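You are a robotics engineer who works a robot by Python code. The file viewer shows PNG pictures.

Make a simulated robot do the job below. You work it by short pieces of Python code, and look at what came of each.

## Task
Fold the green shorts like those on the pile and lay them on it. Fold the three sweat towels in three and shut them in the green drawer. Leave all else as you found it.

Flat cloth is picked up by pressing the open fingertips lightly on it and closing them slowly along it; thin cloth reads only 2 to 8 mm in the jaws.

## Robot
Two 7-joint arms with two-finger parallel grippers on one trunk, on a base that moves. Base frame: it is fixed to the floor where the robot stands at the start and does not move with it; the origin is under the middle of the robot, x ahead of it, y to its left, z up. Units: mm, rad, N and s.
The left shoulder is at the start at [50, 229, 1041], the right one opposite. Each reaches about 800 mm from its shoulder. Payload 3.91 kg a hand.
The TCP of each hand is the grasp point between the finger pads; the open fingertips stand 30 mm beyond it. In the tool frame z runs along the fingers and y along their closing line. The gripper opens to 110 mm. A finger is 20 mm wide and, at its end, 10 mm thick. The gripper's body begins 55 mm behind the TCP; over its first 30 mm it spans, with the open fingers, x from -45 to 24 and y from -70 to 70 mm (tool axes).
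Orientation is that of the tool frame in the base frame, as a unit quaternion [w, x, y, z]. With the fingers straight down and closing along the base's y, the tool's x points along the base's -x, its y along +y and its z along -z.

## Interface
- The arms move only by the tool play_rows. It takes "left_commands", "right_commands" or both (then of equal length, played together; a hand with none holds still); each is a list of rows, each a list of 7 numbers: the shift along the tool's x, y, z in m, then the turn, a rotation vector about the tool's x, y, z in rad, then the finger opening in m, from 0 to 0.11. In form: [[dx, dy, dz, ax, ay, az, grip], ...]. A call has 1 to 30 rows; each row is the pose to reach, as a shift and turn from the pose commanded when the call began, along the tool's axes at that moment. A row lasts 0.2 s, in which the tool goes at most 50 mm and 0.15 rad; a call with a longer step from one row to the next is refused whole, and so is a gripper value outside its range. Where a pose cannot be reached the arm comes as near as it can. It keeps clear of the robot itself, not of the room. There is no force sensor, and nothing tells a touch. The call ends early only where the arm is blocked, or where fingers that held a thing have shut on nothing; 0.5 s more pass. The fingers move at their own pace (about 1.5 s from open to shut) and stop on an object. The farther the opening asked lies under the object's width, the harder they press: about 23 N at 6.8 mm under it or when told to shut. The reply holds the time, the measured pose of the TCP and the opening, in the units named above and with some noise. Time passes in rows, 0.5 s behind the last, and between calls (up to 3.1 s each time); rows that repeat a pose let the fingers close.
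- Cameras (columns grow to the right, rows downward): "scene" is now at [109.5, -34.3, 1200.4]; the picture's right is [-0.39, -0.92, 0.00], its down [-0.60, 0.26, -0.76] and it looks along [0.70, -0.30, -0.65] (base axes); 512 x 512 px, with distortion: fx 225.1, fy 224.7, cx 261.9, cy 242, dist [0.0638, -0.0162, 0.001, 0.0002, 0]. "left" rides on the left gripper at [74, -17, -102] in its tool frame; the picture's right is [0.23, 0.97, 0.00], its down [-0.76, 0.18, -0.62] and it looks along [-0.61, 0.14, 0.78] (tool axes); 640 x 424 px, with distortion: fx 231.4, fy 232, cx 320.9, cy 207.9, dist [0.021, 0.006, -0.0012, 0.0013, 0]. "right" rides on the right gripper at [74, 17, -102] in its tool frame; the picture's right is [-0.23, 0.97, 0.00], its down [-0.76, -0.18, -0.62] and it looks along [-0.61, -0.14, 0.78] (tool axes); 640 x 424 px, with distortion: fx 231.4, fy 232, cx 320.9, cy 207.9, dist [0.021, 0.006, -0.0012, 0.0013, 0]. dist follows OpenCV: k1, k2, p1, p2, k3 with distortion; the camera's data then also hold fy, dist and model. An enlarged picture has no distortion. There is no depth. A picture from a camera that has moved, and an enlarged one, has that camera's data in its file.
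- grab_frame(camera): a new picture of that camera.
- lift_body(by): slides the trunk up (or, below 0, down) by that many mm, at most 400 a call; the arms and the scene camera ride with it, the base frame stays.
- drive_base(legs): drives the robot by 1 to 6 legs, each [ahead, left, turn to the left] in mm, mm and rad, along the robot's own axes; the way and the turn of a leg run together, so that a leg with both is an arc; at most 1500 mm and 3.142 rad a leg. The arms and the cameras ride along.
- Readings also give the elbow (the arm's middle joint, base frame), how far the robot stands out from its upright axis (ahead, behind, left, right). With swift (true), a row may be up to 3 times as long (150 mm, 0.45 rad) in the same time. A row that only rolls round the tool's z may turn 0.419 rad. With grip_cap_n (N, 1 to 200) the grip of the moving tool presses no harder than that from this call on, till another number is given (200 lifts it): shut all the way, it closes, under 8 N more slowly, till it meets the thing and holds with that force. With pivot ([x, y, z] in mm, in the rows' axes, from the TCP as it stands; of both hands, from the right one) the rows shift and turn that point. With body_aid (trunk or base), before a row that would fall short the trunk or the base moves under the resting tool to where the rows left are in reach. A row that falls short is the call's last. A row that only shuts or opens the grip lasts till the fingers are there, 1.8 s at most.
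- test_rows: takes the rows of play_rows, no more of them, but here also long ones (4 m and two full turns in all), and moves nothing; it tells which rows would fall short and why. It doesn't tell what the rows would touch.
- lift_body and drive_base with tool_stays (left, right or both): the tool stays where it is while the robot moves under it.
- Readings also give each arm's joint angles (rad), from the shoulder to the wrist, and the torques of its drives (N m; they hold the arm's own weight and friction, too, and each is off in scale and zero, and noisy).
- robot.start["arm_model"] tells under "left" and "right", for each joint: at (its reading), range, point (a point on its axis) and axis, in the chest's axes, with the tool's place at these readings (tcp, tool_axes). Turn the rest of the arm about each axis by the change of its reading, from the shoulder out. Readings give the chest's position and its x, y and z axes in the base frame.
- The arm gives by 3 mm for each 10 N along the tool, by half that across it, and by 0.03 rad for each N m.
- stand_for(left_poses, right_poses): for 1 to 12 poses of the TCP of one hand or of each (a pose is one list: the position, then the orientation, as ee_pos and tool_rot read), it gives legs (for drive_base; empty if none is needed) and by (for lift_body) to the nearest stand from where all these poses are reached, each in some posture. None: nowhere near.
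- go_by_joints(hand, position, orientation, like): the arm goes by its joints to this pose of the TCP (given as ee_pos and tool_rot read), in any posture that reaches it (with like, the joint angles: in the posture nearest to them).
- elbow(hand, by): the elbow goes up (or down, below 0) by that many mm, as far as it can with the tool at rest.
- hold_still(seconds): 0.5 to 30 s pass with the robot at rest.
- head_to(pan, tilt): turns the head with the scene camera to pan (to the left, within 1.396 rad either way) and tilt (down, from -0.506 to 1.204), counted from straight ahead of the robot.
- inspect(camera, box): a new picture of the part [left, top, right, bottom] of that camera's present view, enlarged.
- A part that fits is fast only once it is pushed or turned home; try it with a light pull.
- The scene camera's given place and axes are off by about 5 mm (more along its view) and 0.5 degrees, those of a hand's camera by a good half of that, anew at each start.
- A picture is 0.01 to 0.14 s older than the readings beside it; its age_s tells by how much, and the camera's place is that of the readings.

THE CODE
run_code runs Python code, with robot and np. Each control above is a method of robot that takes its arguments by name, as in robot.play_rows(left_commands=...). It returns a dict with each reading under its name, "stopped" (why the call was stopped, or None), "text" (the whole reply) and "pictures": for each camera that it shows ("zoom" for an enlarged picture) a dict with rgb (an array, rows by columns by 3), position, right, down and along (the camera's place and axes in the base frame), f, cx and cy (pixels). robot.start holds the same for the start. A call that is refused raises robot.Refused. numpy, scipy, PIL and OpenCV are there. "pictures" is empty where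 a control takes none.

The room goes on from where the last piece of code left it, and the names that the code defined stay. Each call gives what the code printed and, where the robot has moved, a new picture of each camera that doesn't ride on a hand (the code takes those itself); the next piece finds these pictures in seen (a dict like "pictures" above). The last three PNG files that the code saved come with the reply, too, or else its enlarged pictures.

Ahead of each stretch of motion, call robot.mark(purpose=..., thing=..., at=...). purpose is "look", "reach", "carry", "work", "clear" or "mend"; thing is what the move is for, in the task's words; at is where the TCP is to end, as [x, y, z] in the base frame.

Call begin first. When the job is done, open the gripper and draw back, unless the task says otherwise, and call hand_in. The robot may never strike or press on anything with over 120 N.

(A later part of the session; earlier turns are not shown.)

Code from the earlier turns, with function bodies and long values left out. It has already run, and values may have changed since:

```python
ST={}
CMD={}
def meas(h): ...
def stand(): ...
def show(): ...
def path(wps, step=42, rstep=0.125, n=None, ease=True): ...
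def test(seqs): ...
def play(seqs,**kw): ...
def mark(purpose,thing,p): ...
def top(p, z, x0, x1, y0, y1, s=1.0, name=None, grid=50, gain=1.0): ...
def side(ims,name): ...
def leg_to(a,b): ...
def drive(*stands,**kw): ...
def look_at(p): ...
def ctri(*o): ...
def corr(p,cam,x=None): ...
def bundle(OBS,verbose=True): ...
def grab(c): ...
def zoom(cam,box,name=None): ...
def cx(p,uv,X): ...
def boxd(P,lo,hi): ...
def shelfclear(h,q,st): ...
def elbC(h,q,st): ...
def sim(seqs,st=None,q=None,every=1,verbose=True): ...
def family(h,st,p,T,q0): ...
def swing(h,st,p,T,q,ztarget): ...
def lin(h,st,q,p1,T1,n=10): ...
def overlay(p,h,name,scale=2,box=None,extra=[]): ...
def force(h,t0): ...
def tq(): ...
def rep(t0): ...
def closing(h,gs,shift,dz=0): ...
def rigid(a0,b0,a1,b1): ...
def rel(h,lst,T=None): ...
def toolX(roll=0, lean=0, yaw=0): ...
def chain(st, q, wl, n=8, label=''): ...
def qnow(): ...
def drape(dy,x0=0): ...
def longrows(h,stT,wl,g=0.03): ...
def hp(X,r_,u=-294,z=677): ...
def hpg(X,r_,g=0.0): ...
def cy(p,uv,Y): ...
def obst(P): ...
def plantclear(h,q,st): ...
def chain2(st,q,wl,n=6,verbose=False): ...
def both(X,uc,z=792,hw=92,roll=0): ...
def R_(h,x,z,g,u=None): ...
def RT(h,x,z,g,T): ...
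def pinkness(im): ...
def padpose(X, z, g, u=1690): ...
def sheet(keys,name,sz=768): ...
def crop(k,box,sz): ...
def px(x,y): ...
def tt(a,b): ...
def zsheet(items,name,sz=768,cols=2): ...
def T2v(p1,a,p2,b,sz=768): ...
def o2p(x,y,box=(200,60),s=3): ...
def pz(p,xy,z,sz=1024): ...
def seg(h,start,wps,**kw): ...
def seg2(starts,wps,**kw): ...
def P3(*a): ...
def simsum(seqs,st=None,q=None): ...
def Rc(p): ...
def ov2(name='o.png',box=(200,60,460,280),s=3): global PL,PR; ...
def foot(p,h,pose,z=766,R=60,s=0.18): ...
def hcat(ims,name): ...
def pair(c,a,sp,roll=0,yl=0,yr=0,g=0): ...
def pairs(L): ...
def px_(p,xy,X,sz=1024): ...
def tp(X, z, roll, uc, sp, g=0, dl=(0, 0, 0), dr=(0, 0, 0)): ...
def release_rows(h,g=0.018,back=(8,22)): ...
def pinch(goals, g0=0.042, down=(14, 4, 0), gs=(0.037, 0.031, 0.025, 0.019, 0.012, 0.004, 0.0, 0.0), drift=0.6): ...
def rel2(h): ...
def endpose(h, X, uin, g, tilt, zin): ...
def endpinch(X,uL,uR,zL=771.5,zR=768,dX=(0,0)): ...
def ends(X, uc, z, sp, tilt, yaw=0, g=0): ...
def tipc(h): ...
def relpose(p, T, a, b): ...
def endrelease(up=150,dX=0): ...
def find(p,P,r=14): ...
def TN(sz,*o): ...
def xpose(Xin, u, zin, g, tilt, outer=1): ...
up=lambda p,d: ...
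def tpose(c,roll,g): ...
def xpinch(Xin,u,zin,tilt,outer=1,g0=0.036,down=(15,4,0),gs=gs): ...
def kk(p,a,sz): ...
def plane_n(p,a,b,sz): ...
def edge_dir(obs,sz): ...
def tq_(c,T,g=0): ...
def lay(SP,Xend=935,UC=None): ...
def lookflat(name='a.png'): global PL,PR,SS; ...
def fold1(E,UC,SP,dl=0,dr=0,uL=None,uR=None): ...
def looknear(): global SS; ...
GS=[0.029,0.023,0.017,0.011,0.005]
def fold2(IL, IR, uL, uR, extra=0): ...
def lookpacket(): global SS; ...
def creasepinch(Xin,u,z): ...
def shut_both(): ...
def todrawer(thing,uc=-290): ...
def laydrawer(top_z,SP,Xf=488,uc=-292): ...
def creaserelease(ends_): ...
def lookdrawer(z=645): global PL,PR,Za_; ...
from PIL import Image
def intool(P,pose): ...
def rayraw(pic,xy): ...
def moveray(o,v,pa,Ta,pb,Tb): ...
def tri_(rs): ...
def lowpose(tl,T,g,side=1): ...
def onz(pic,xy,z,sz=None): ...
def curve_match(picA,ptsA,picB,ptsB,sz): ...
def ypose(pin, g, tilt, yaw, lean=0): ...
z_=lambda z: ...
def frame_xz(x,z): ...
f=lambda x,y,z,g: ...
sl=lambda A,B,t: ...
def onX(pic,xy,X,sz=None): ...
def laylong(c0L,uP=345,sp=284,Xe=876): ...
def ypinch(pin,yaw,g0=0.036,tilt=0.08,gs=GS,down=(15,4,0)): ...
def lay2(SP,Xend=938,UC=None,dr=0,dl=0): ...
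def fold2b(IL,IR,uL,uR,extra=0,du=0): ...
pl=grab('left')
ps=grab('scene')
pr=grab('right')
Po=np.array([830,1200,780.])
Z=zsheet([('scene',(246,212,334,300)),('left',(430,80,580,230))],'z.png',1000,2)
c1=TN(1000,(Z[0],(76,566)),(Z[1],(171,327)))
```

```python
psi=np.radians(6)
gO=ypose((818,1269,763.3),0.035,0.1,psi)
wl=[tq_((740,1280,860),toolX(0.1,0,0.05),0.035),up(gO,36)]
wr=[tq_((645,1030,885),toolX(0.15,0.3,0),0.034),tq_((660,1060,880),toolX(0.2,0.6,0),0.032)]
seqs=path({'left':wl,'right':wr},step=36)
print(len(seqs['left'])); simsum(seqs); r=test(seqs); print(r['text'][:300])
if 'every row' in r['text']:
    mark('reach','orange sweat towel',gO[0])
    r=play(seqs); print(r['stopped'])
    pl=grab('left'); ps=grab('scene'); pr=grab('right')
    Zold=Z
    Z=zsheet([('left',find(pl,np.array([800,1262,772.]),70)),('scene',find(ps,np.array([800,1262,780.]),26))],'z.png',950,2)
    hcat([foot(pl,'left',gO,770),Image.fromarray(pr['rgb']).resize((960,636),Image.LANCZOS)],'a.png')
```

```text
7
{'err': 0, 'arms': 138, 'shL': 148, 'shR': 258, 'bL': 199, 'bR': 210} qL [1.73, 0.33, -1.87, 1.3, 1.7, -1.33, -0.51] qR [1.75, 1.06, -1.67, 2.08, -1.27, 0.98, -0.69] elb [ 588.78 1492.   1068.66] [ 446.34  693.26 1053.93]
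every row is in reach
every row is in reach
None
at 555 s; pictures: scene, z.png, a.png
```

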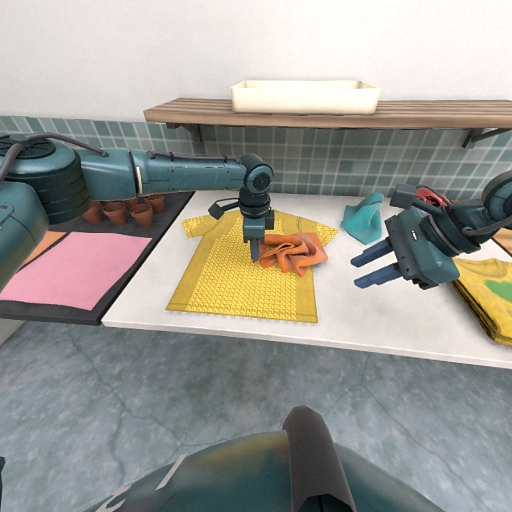

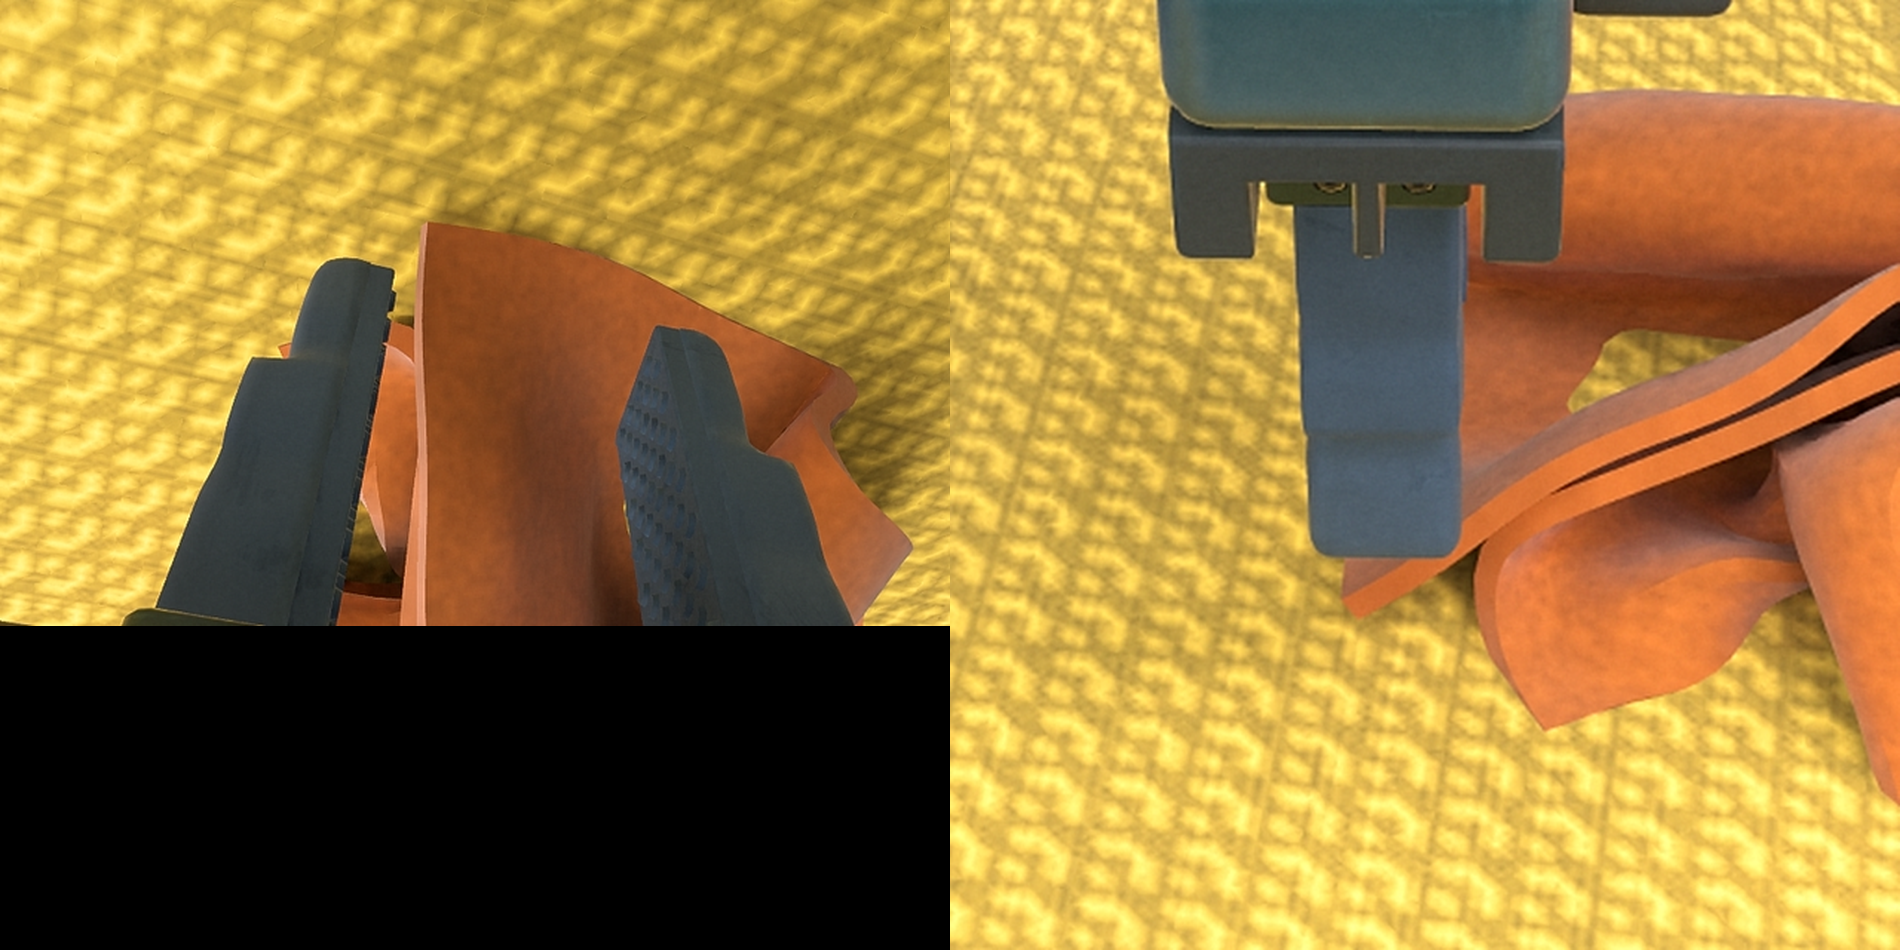

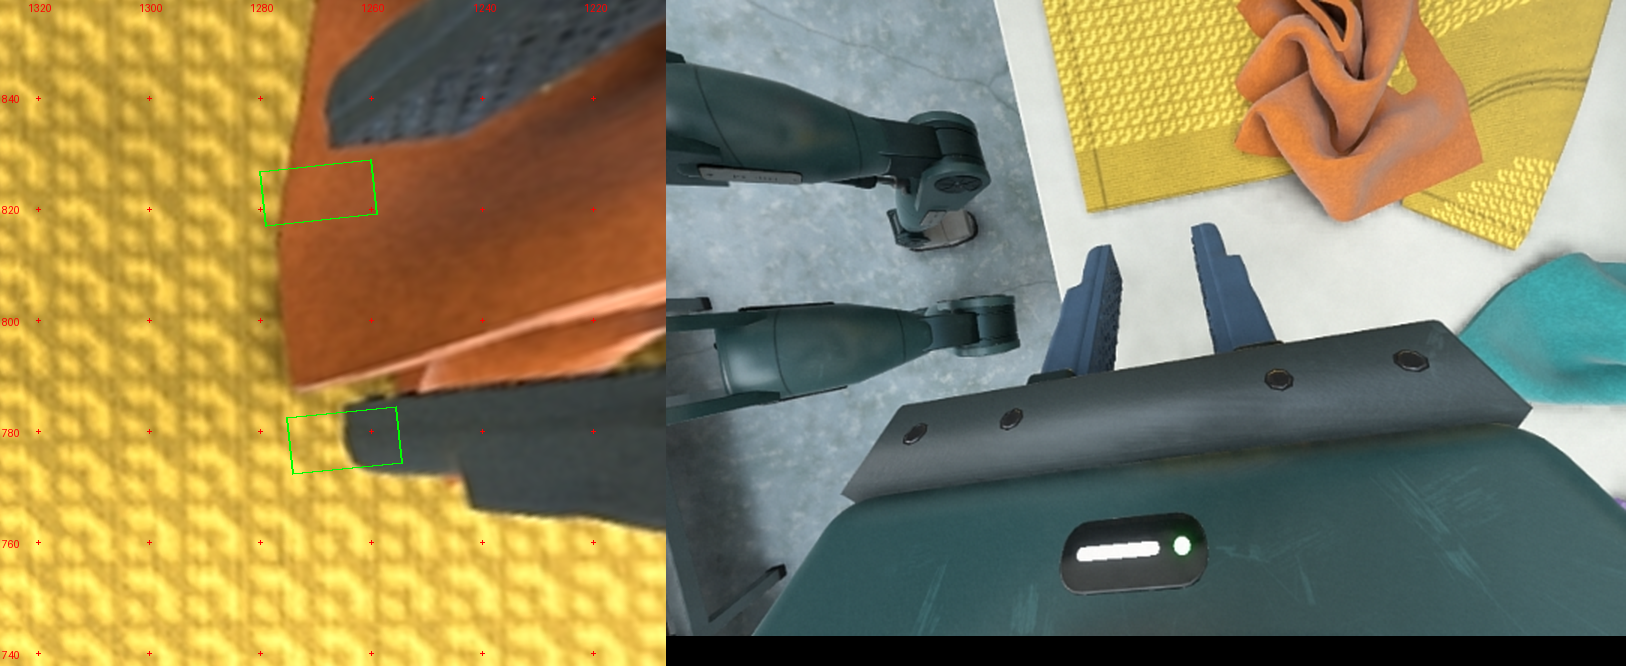

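```python
psi=np.radians(4); pin=np.array([817.5,1270.5,764.0])
s=[ypose(pin+z_(d),0.035,0.1,psi) for d in (22,9,3,0)]
r=play({'left':s}); print(r['stopped'],meas('left')[0]-CMD['left'][0])
pl=grab('left'); ps=grab('scene')
Z=zsheet([('left',find(pl,np.array([800,1262,772.]),80)),('scene',find(ps,np.array([800,1262,780.]),26))],'z.png',950,2)
```

```text
None [0.75 0.01 2.2 ]
at 556 s; pictures: scene, z.png
```

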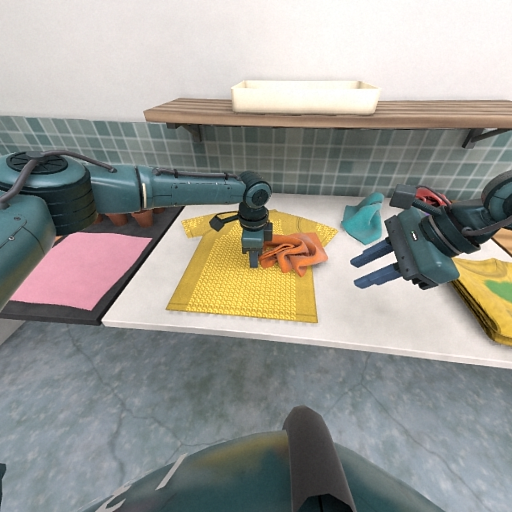

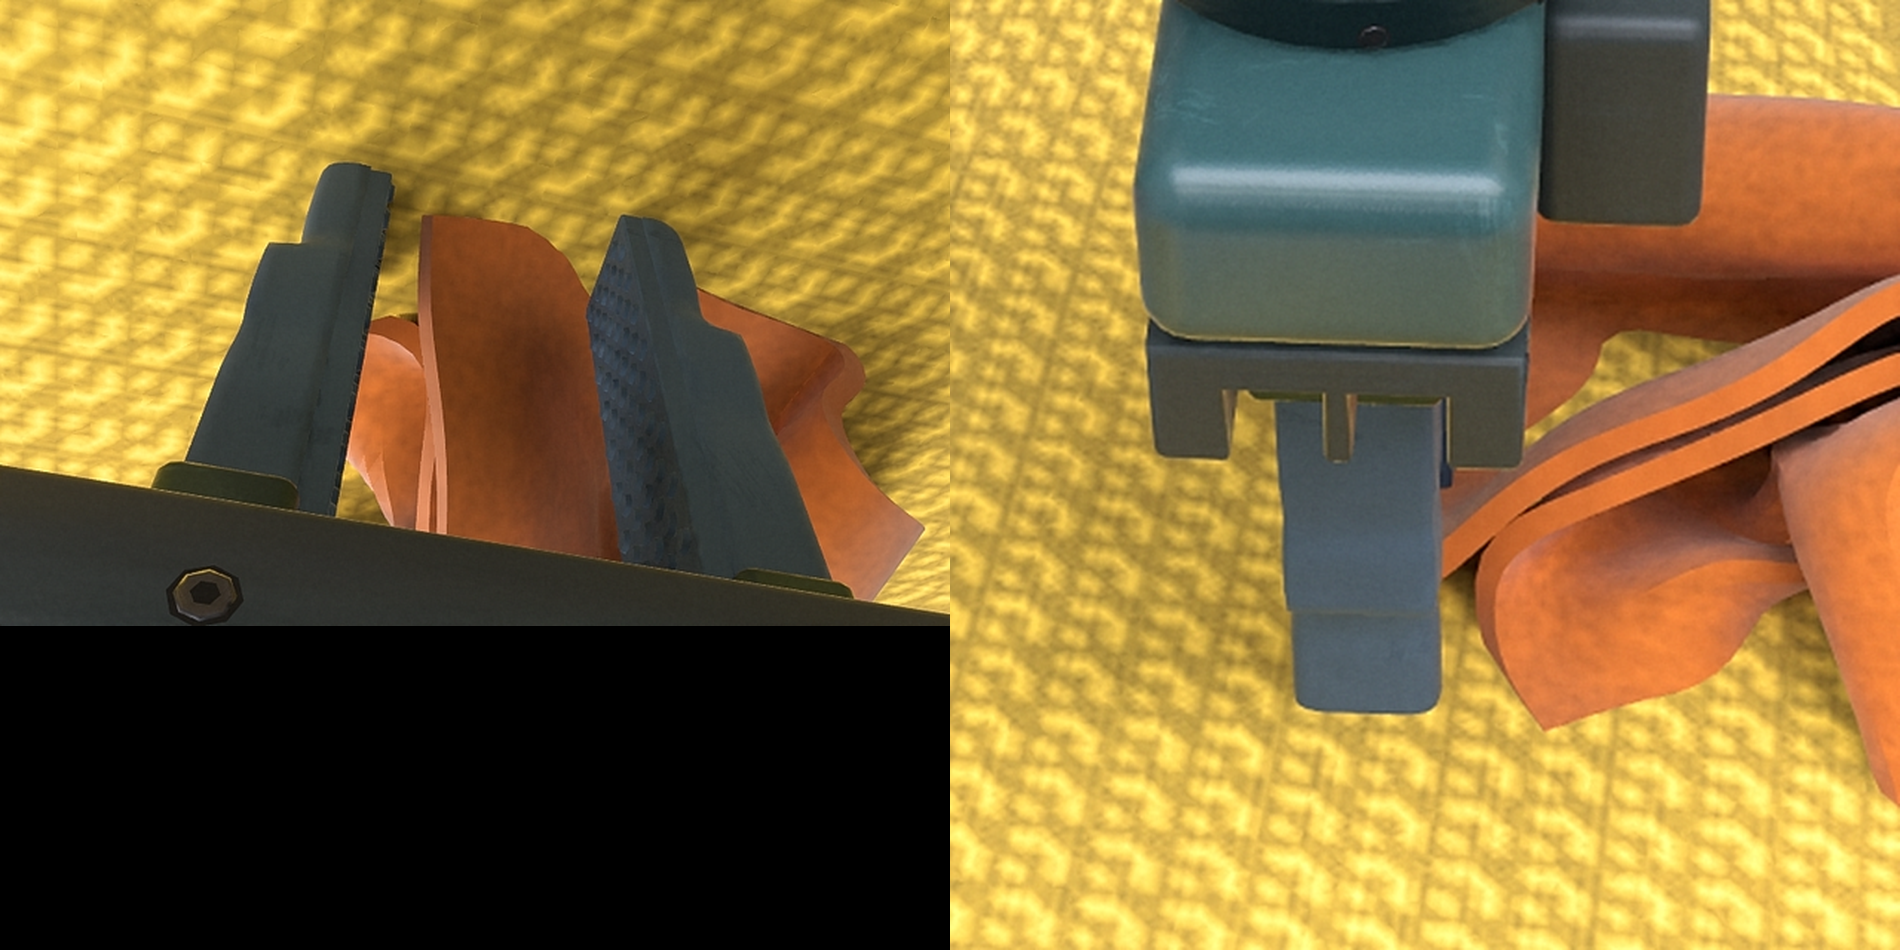

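```python
h=toolX(0,0,psi)[:,1]
s=[ypose(pin+z_(0.5),g,0.1+0.02*i,psi) for i,g in enumerate(GS)]
s.append((s[-1][0]+2*h,s[-1][1],0.0)); s.append(s[-1])
r=play({'left':s}); print(r['stopped'],ST['left_opening'],meas('left')[0]-CMD['left'][0])
pl=grab('left'); ps=grab('scene')
Z=zsheet([('left',find(pl,np.array([810,1262,772.]),80)),('scene',find(ps,np.array([800,1262,780.]),26))],'z.png',950,2)
```

```text
None 3.5 [ 0.38 -0.84  2.23]
at 558 s; pictures: scene, z.png
```

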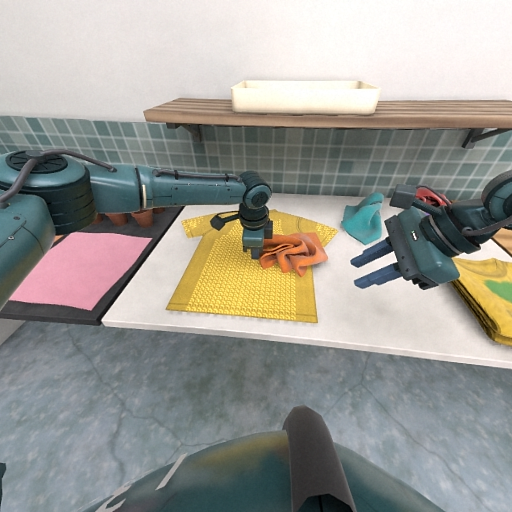

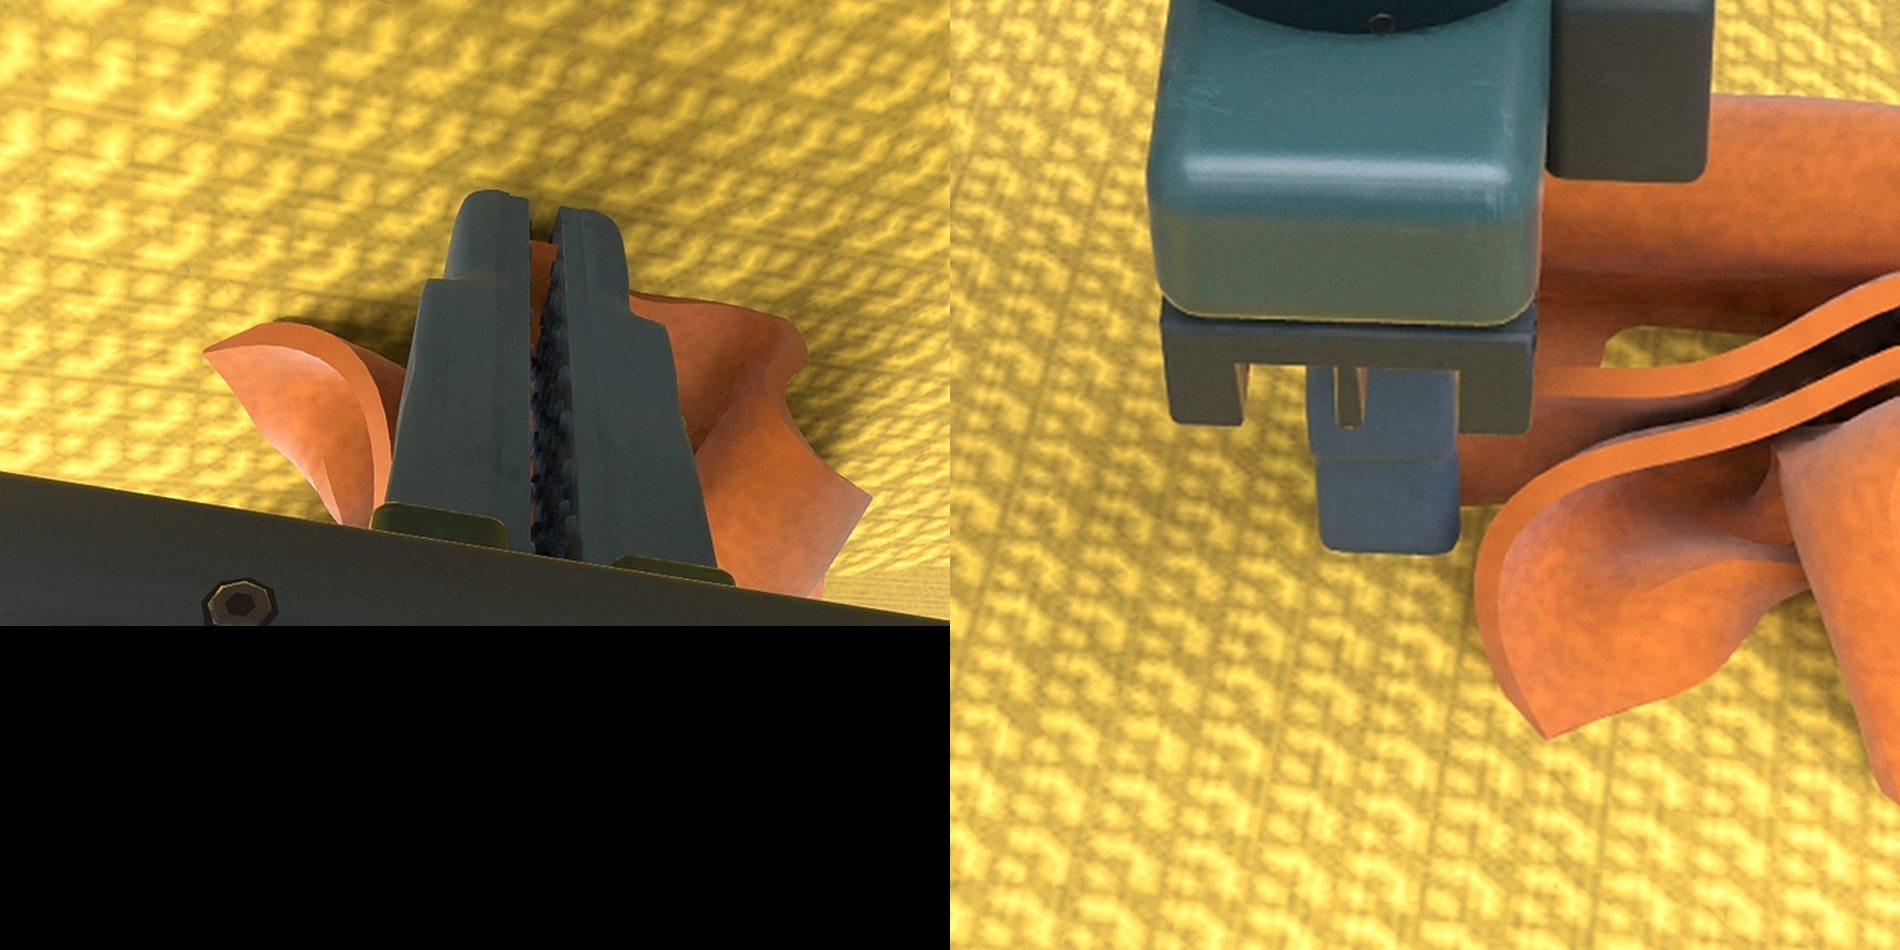

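```python
c=tipc('left'); TL0=CMD['left'][1]
wl=[tq_(c+[-3,4,30],TL0,0),tq_((770,1300,880),toolX(0.1,-0.15,0),0),tq_((715,1320,965),toolX(0.05,-0.3,0),0)]
seqs=path({'left':wl},step=32)
print(len(seqs['left'])); simsum(seqs); r=test(seqs); print(r['text'][:300])
if 'every row' in r['text']:
    mark('work','orange sweat towel',wl[-1][0])
    r=play(seqs); print(r['stopped'],ST['left_opening'])
    pl=grab('left'); ps=grab('scene'); pr=grab('right')
    Z=zsheet([('scene',(180,170,340,330))],'z.png',950,1)
    hcat([Image.fromarray(pl['rgb']).resize((960,636),Image.LANCZOS),Image.fromarray(pr['rgb']).resize((960,636),Image.LANCZOS)],'a.png')
```

```text
9
{'err': 0, 'arms': 178, 'shL': 142, 'shR': 258, 'bL': 269, 'bR': 220} qL [1.95, 0.76, -1.62, 1.66, 2.0, -1.48, -0.63] qR [1.73, 1.06, -1.65, 2.09, -1.28, 0.99, -0.68] elb [ 515.2  1610.66 1113.92] [ 446.63  693.44 1051.46]
every row is in reach
every row is in reach
None 3.0
at 561 s; pictures: scene, z.png, a.png
```

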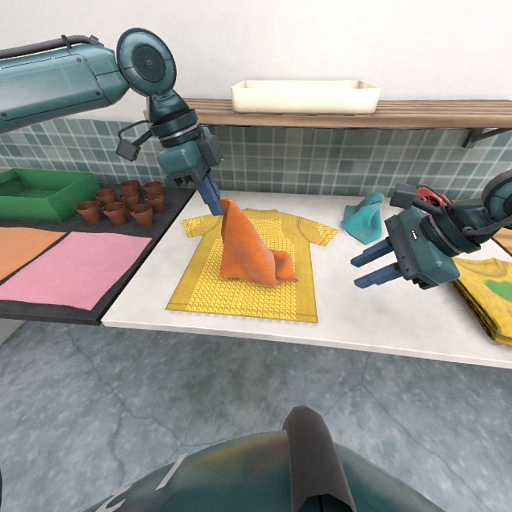

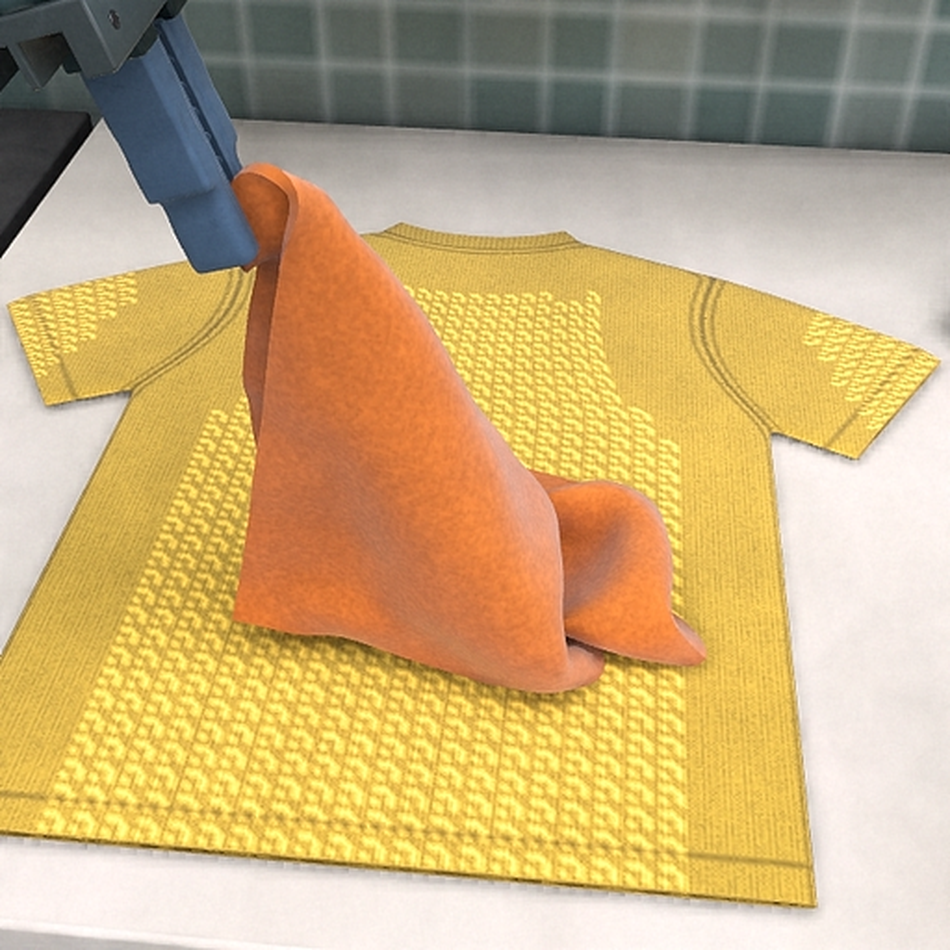

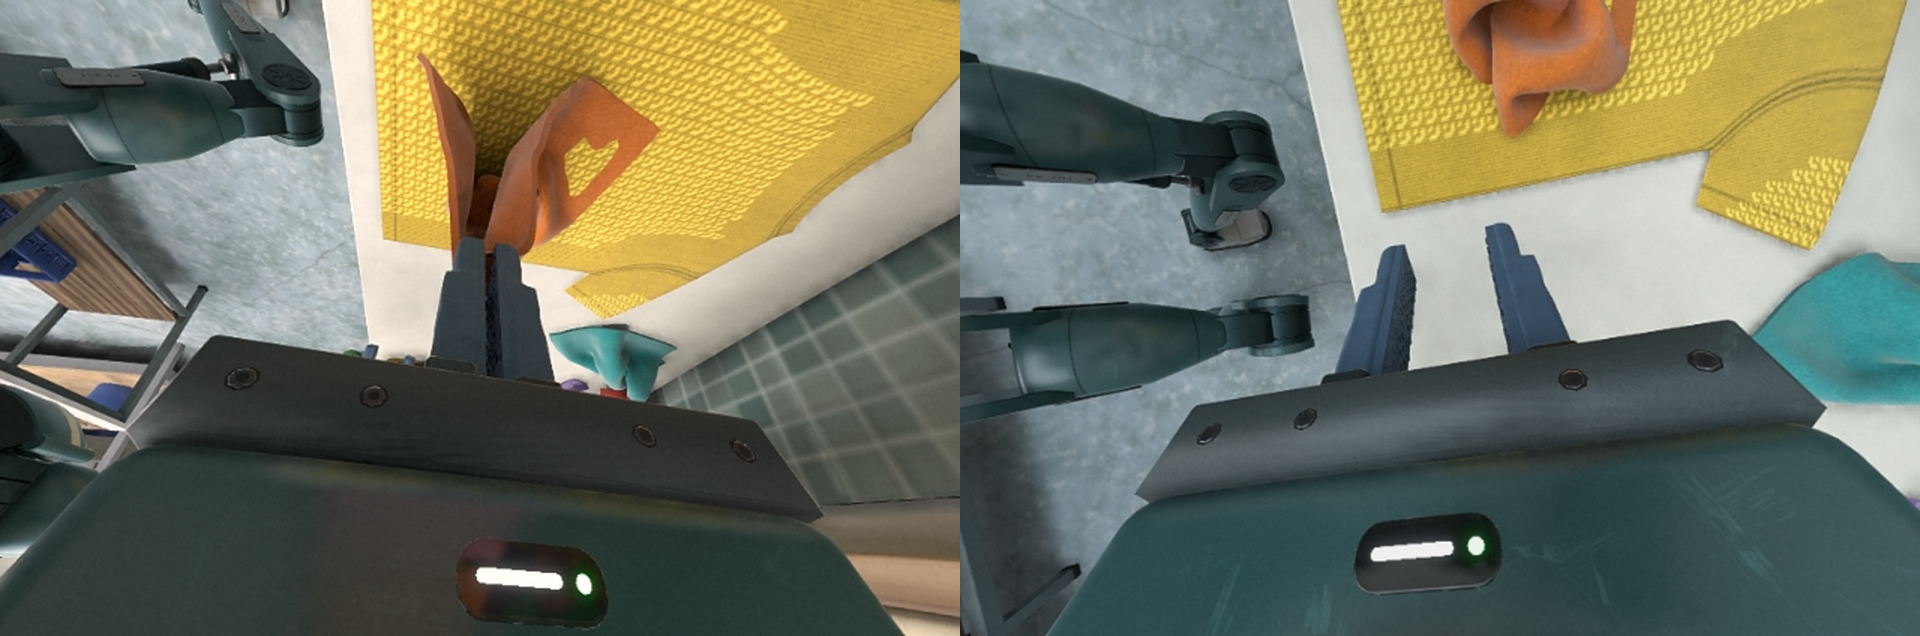

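```python
s_=Z[0]['rgb'].shape[1]/950
print(tri_([rayraw(Z[0],(237*s_,620*s_)),rayraw(pl,(420/1.5,55/1.5))]))
wl=[tq_((655,1265,975),toolX(0.03,-0.25,np.radians(30)),0),tq_((650,1175,988),toolX(0,-0.15,np.radians(62)),0),tq_((700,1110,1000),toolX(0,-0.1,np.radians(90)),0)]
wr=[tq_((650,1010,885),toolX(0.15,0.7,-0.08),0.032),tq_((640,955,888),toolX(0.08,0.85,-0.18),0.032),tq_((640,925,885),toolX(0,1.0,-0.28),0.032)]
seqs=path({'left':wl,'right':wr},step=32)
print(len(seqs['left'])); simsum(seqs); r=test(seqs); print(r['text'][:300])
```

```text
(array([ 674.4 , 1332.59,  826.93]), [5.9, 5.9])
15
{'err': 0, 'arms': 161, 'shL': 191, 'shR': 259, 'bL': 142, 'bR': 223} qL [2.19, -0.04, -1.82, 1.18, 2.15, -1.54, 1.16] qR [1.56, 1.55, -1.64, 1.97, -0.69, 0.97, -1.22] elb [ 544.2  1378.78 1202.43] [ 306.19  646.85 1024.46]
every row is in reach
every row is in reach
at 561 s; pictures: scene
```

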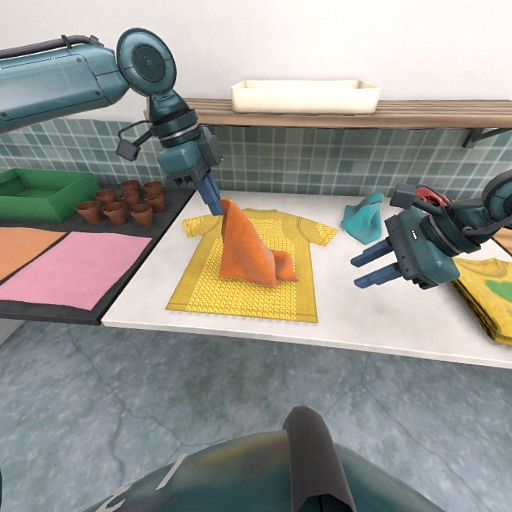

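```python
wl=[tq_((652,1265,968),toolX(0.03,-0.25,np.radians(30)),0),tq_((648,1175,972),toolX(0,-0.15,np.radians(62)),0),tq_((700,1110,978),toolX(0,-0.1,np.radians(90)),0)]
wr=[tq_((650,1010,885),toolX(0.15,0.7,-0.08),0.032),tq_((640,955,890),toolX(0.08,0.85,-0.18),0.032),tq_((645,935,895),toolX(0,1.0,-0.28),0.032)]
seqs=path({'left':wl,'right':wr},step=32)
r=test(seqs); print(r['text'][:300])
if 'every row' in r['text']:
    mark('work','orange sweat towel',wl[-1][0])
    r=play(seqs); print(r['stopped'],ST['left_opening'])
    pl=grab('left'); ps=grab('scene'); pr=grab('right')
    Z=zsheet([('scene',(240,170,400,330))],'z.png',950,1)
    hcat([Image.fromarray(pl['rgb']).resize((960,636),Image.LANCZOS),Image.fromarray(pr['rgb']).resize((960,636),Image.LANCZOS)],'a.png')
```

```text
every row is in reach
every row is in reach
None 2.9
at 565 s; pictures: scene, z.png, a.png
```

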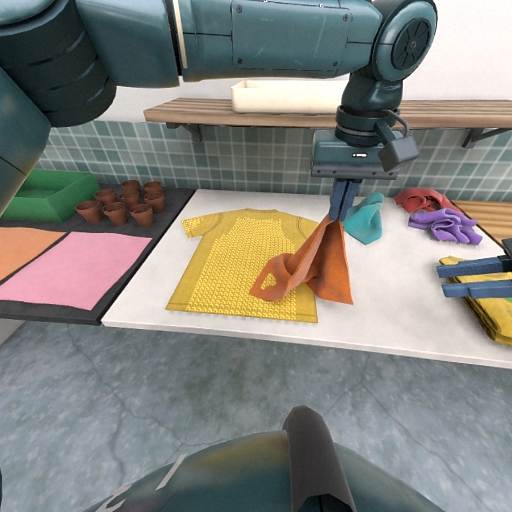

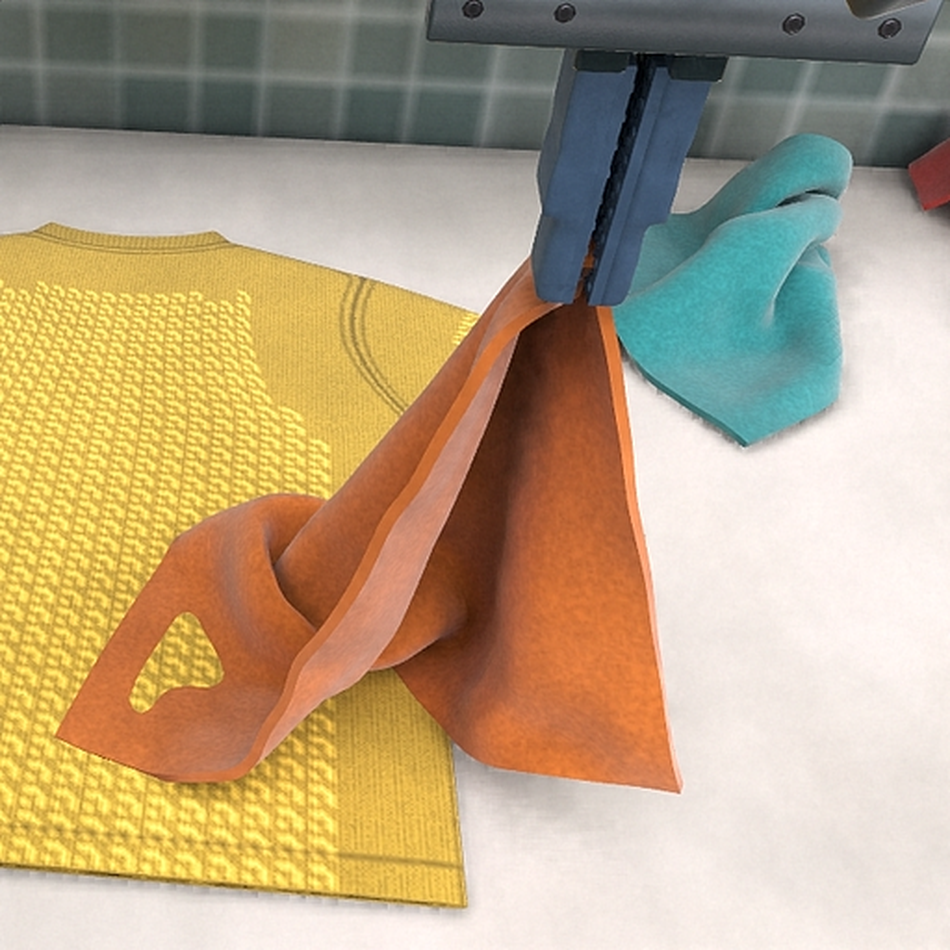

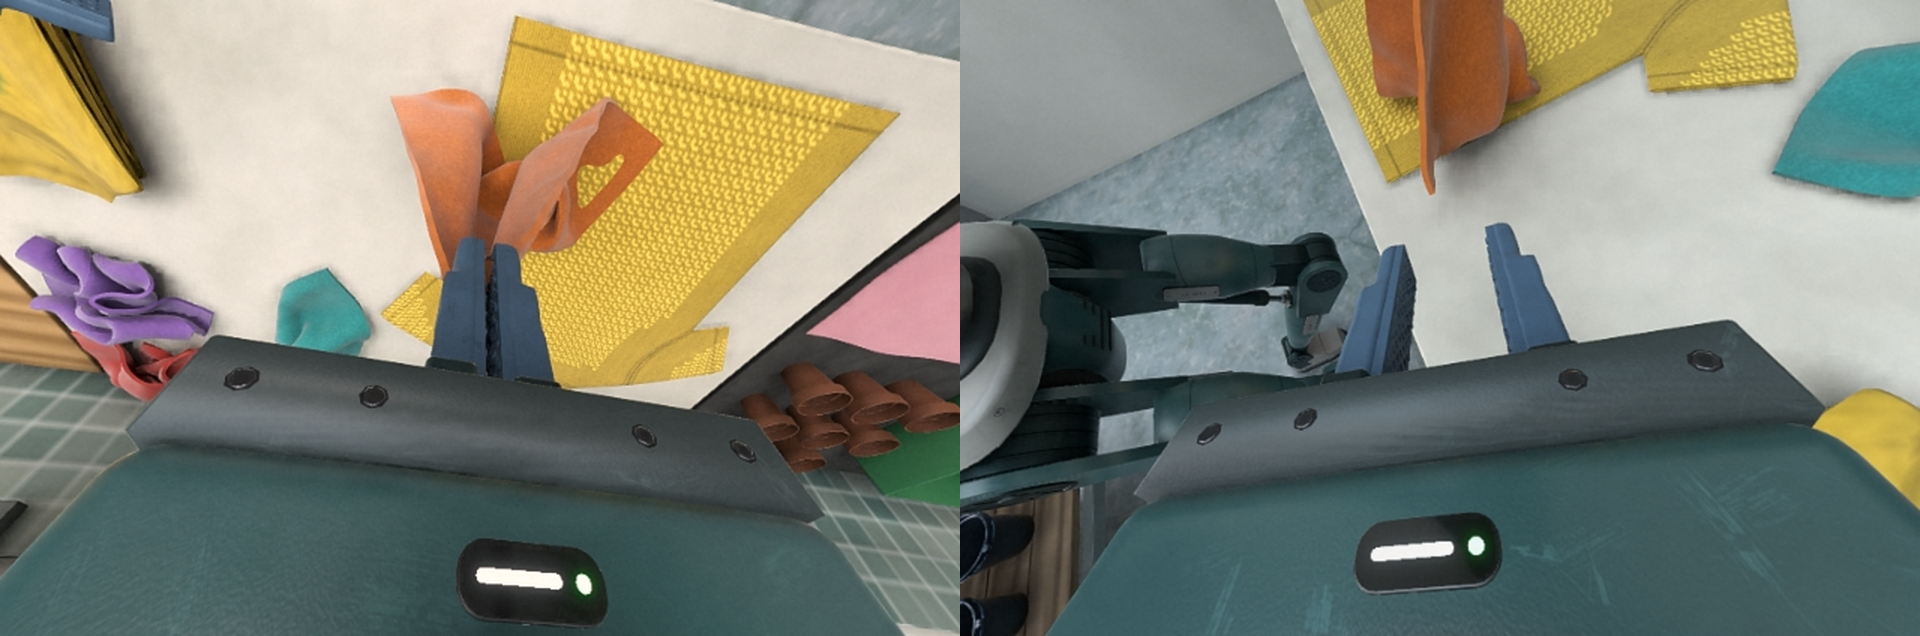

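```python
pl=grab('left'); ps=grab('scene'); pr=grab('right')
Z=zsheet([('scene',(305,250,370,315)),('right',(270,40,390,140)),('left',(240,40,350,130))],'z.png',900,2)
```

```text
at 567 s; pictures: z.png
```

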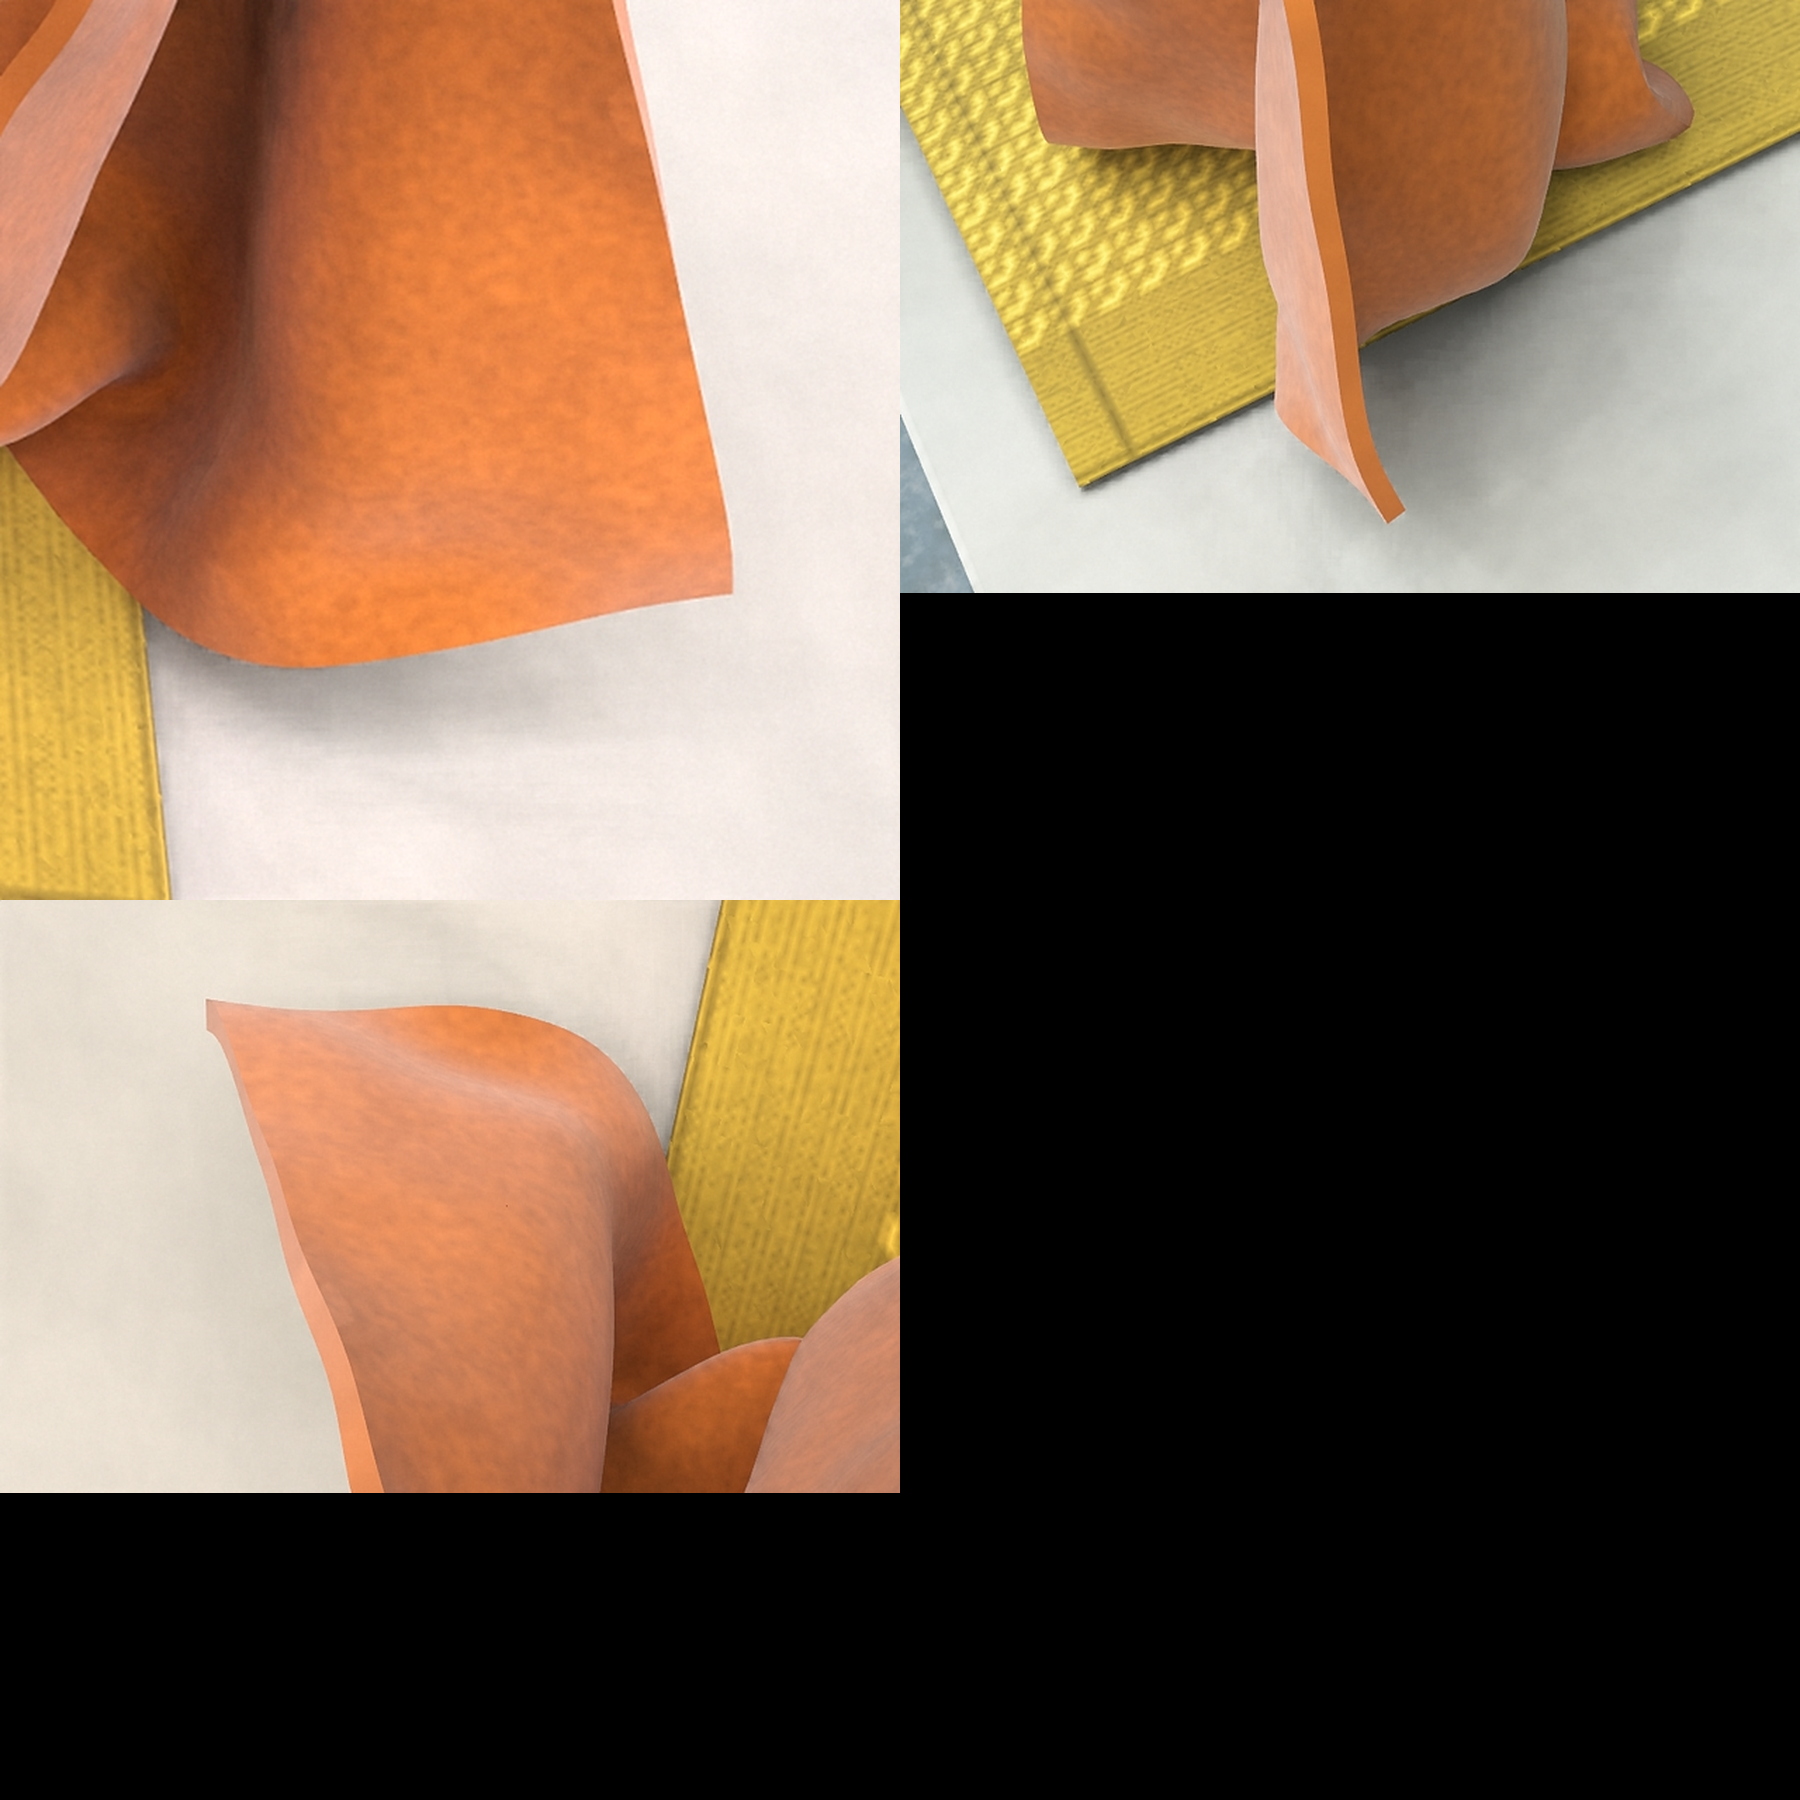

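```python
c2=TN(900,(Z[0],(733,594)),(Z[1],(488,523)),(Z[2],(206,99))); print(c2)
for r_ in curve_match(Z[0],[(730,540),(715,460),(695,360),(672,250),(645,120)],Z[1],[(488,523),(465,480),(447,435),(435,360),(425,290),(408,200),(400,100),(385,0)],900): print('short',r_)
for r_ in curve_match(Z[0],[(660,603),(580,620),(480,643),(380,661)],Z[2],[(206,99),(270,108),(340,111),(440,105),(520,115),(590,142),(635,195),(665,260)],900): print('long',r_)
print(tipc('left'))
```

```text
(array([ 685.35, 1032.25,  797.19]), [0.5, 0.7, 0.4])
short (array([ 682.5 , 1037.39,  813.53]), [0.0, 0.0])
short (array([ 684.2 , 1043.08,  828.88]), [0.1, 0.1])
short (array([ 687.1 , 1049.8 ,  846.64]), [0.0, 0.0])
short (array([ 690.76, 1056.78,  864.83]), [0.1, 0.1])
short (array([ 695.31, 1063.19,  882.24]), [2.4, 2.4])
long (array([ 685.15, 1042.54,  794.54]), [0.0, 0.0])
long (array([ 683.82, 1053.9 ,  790.41]), [0.1, 0.1])
long (array([ 679.84, 1069.31,  787.67]), [0.0, 0.0])
long (array([ 679.12, 1083.68,  782.04]), [0.0, 0.0])
[ 700. 1110.  978.]
at 567 s; pictures: none, as the robot has not moved
```

```python
Tg=toolX(0,1.17,np.radians(3)); tipg=np.array([683.5,1052,804.5])
s0=path({'right':[tq_(tipg-70*Tg[:,2]+[-6,0,6],toolX(0,1.12,-0.03),0.032),tq_(tipg-22*Tg[:,2],Tg,0.03)]},step=30,ease=False)['right']
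s=s0+[tq_(tipg-d*Tg[:,2],Tg,g) for d,g in[(8,0.025),(3,0.018),(1,0.010),(0,0.0),(0,0.0)]]
seqs={'right':s}
print(len(s)); simsum(seqs); r=test(seqs); print(r['text'][:300])
if 'every row' in r['text']:
    mark('reach','orange sweat towel',s[-1][0])
    r=play(seqs); print(r['stopped'],ST['left_opening'],ST['right_opening'])
    pl=grab('left'); ps=grab('scene'); pr=grab('right')
    Z=zsheet([('right',find(pr,tipc('right'),75)),('scene',find(ps,tipc('right'),30)),('left',find(pl,tipc('right'),50))],'z.png',800,2)
```

```text
10
{'err': 0, 'arms': 117, 'shL': 232, 'shR': 263, 'bL': 165, 'bR': 285} qL [2.16, -0.02, -1.82, 1.23, 2.12, -1.5, 1.19] qR [1.31, 1.03, -1.64, 1.64, -0.45, 0.94, -1.64] elb [ 551.15 1384.   1193.03] [449.73 698.48 978.37]
every row is in reach
every row is in reach
None 2.9 0.0
at 569 s; pictures: scene, z.png
```

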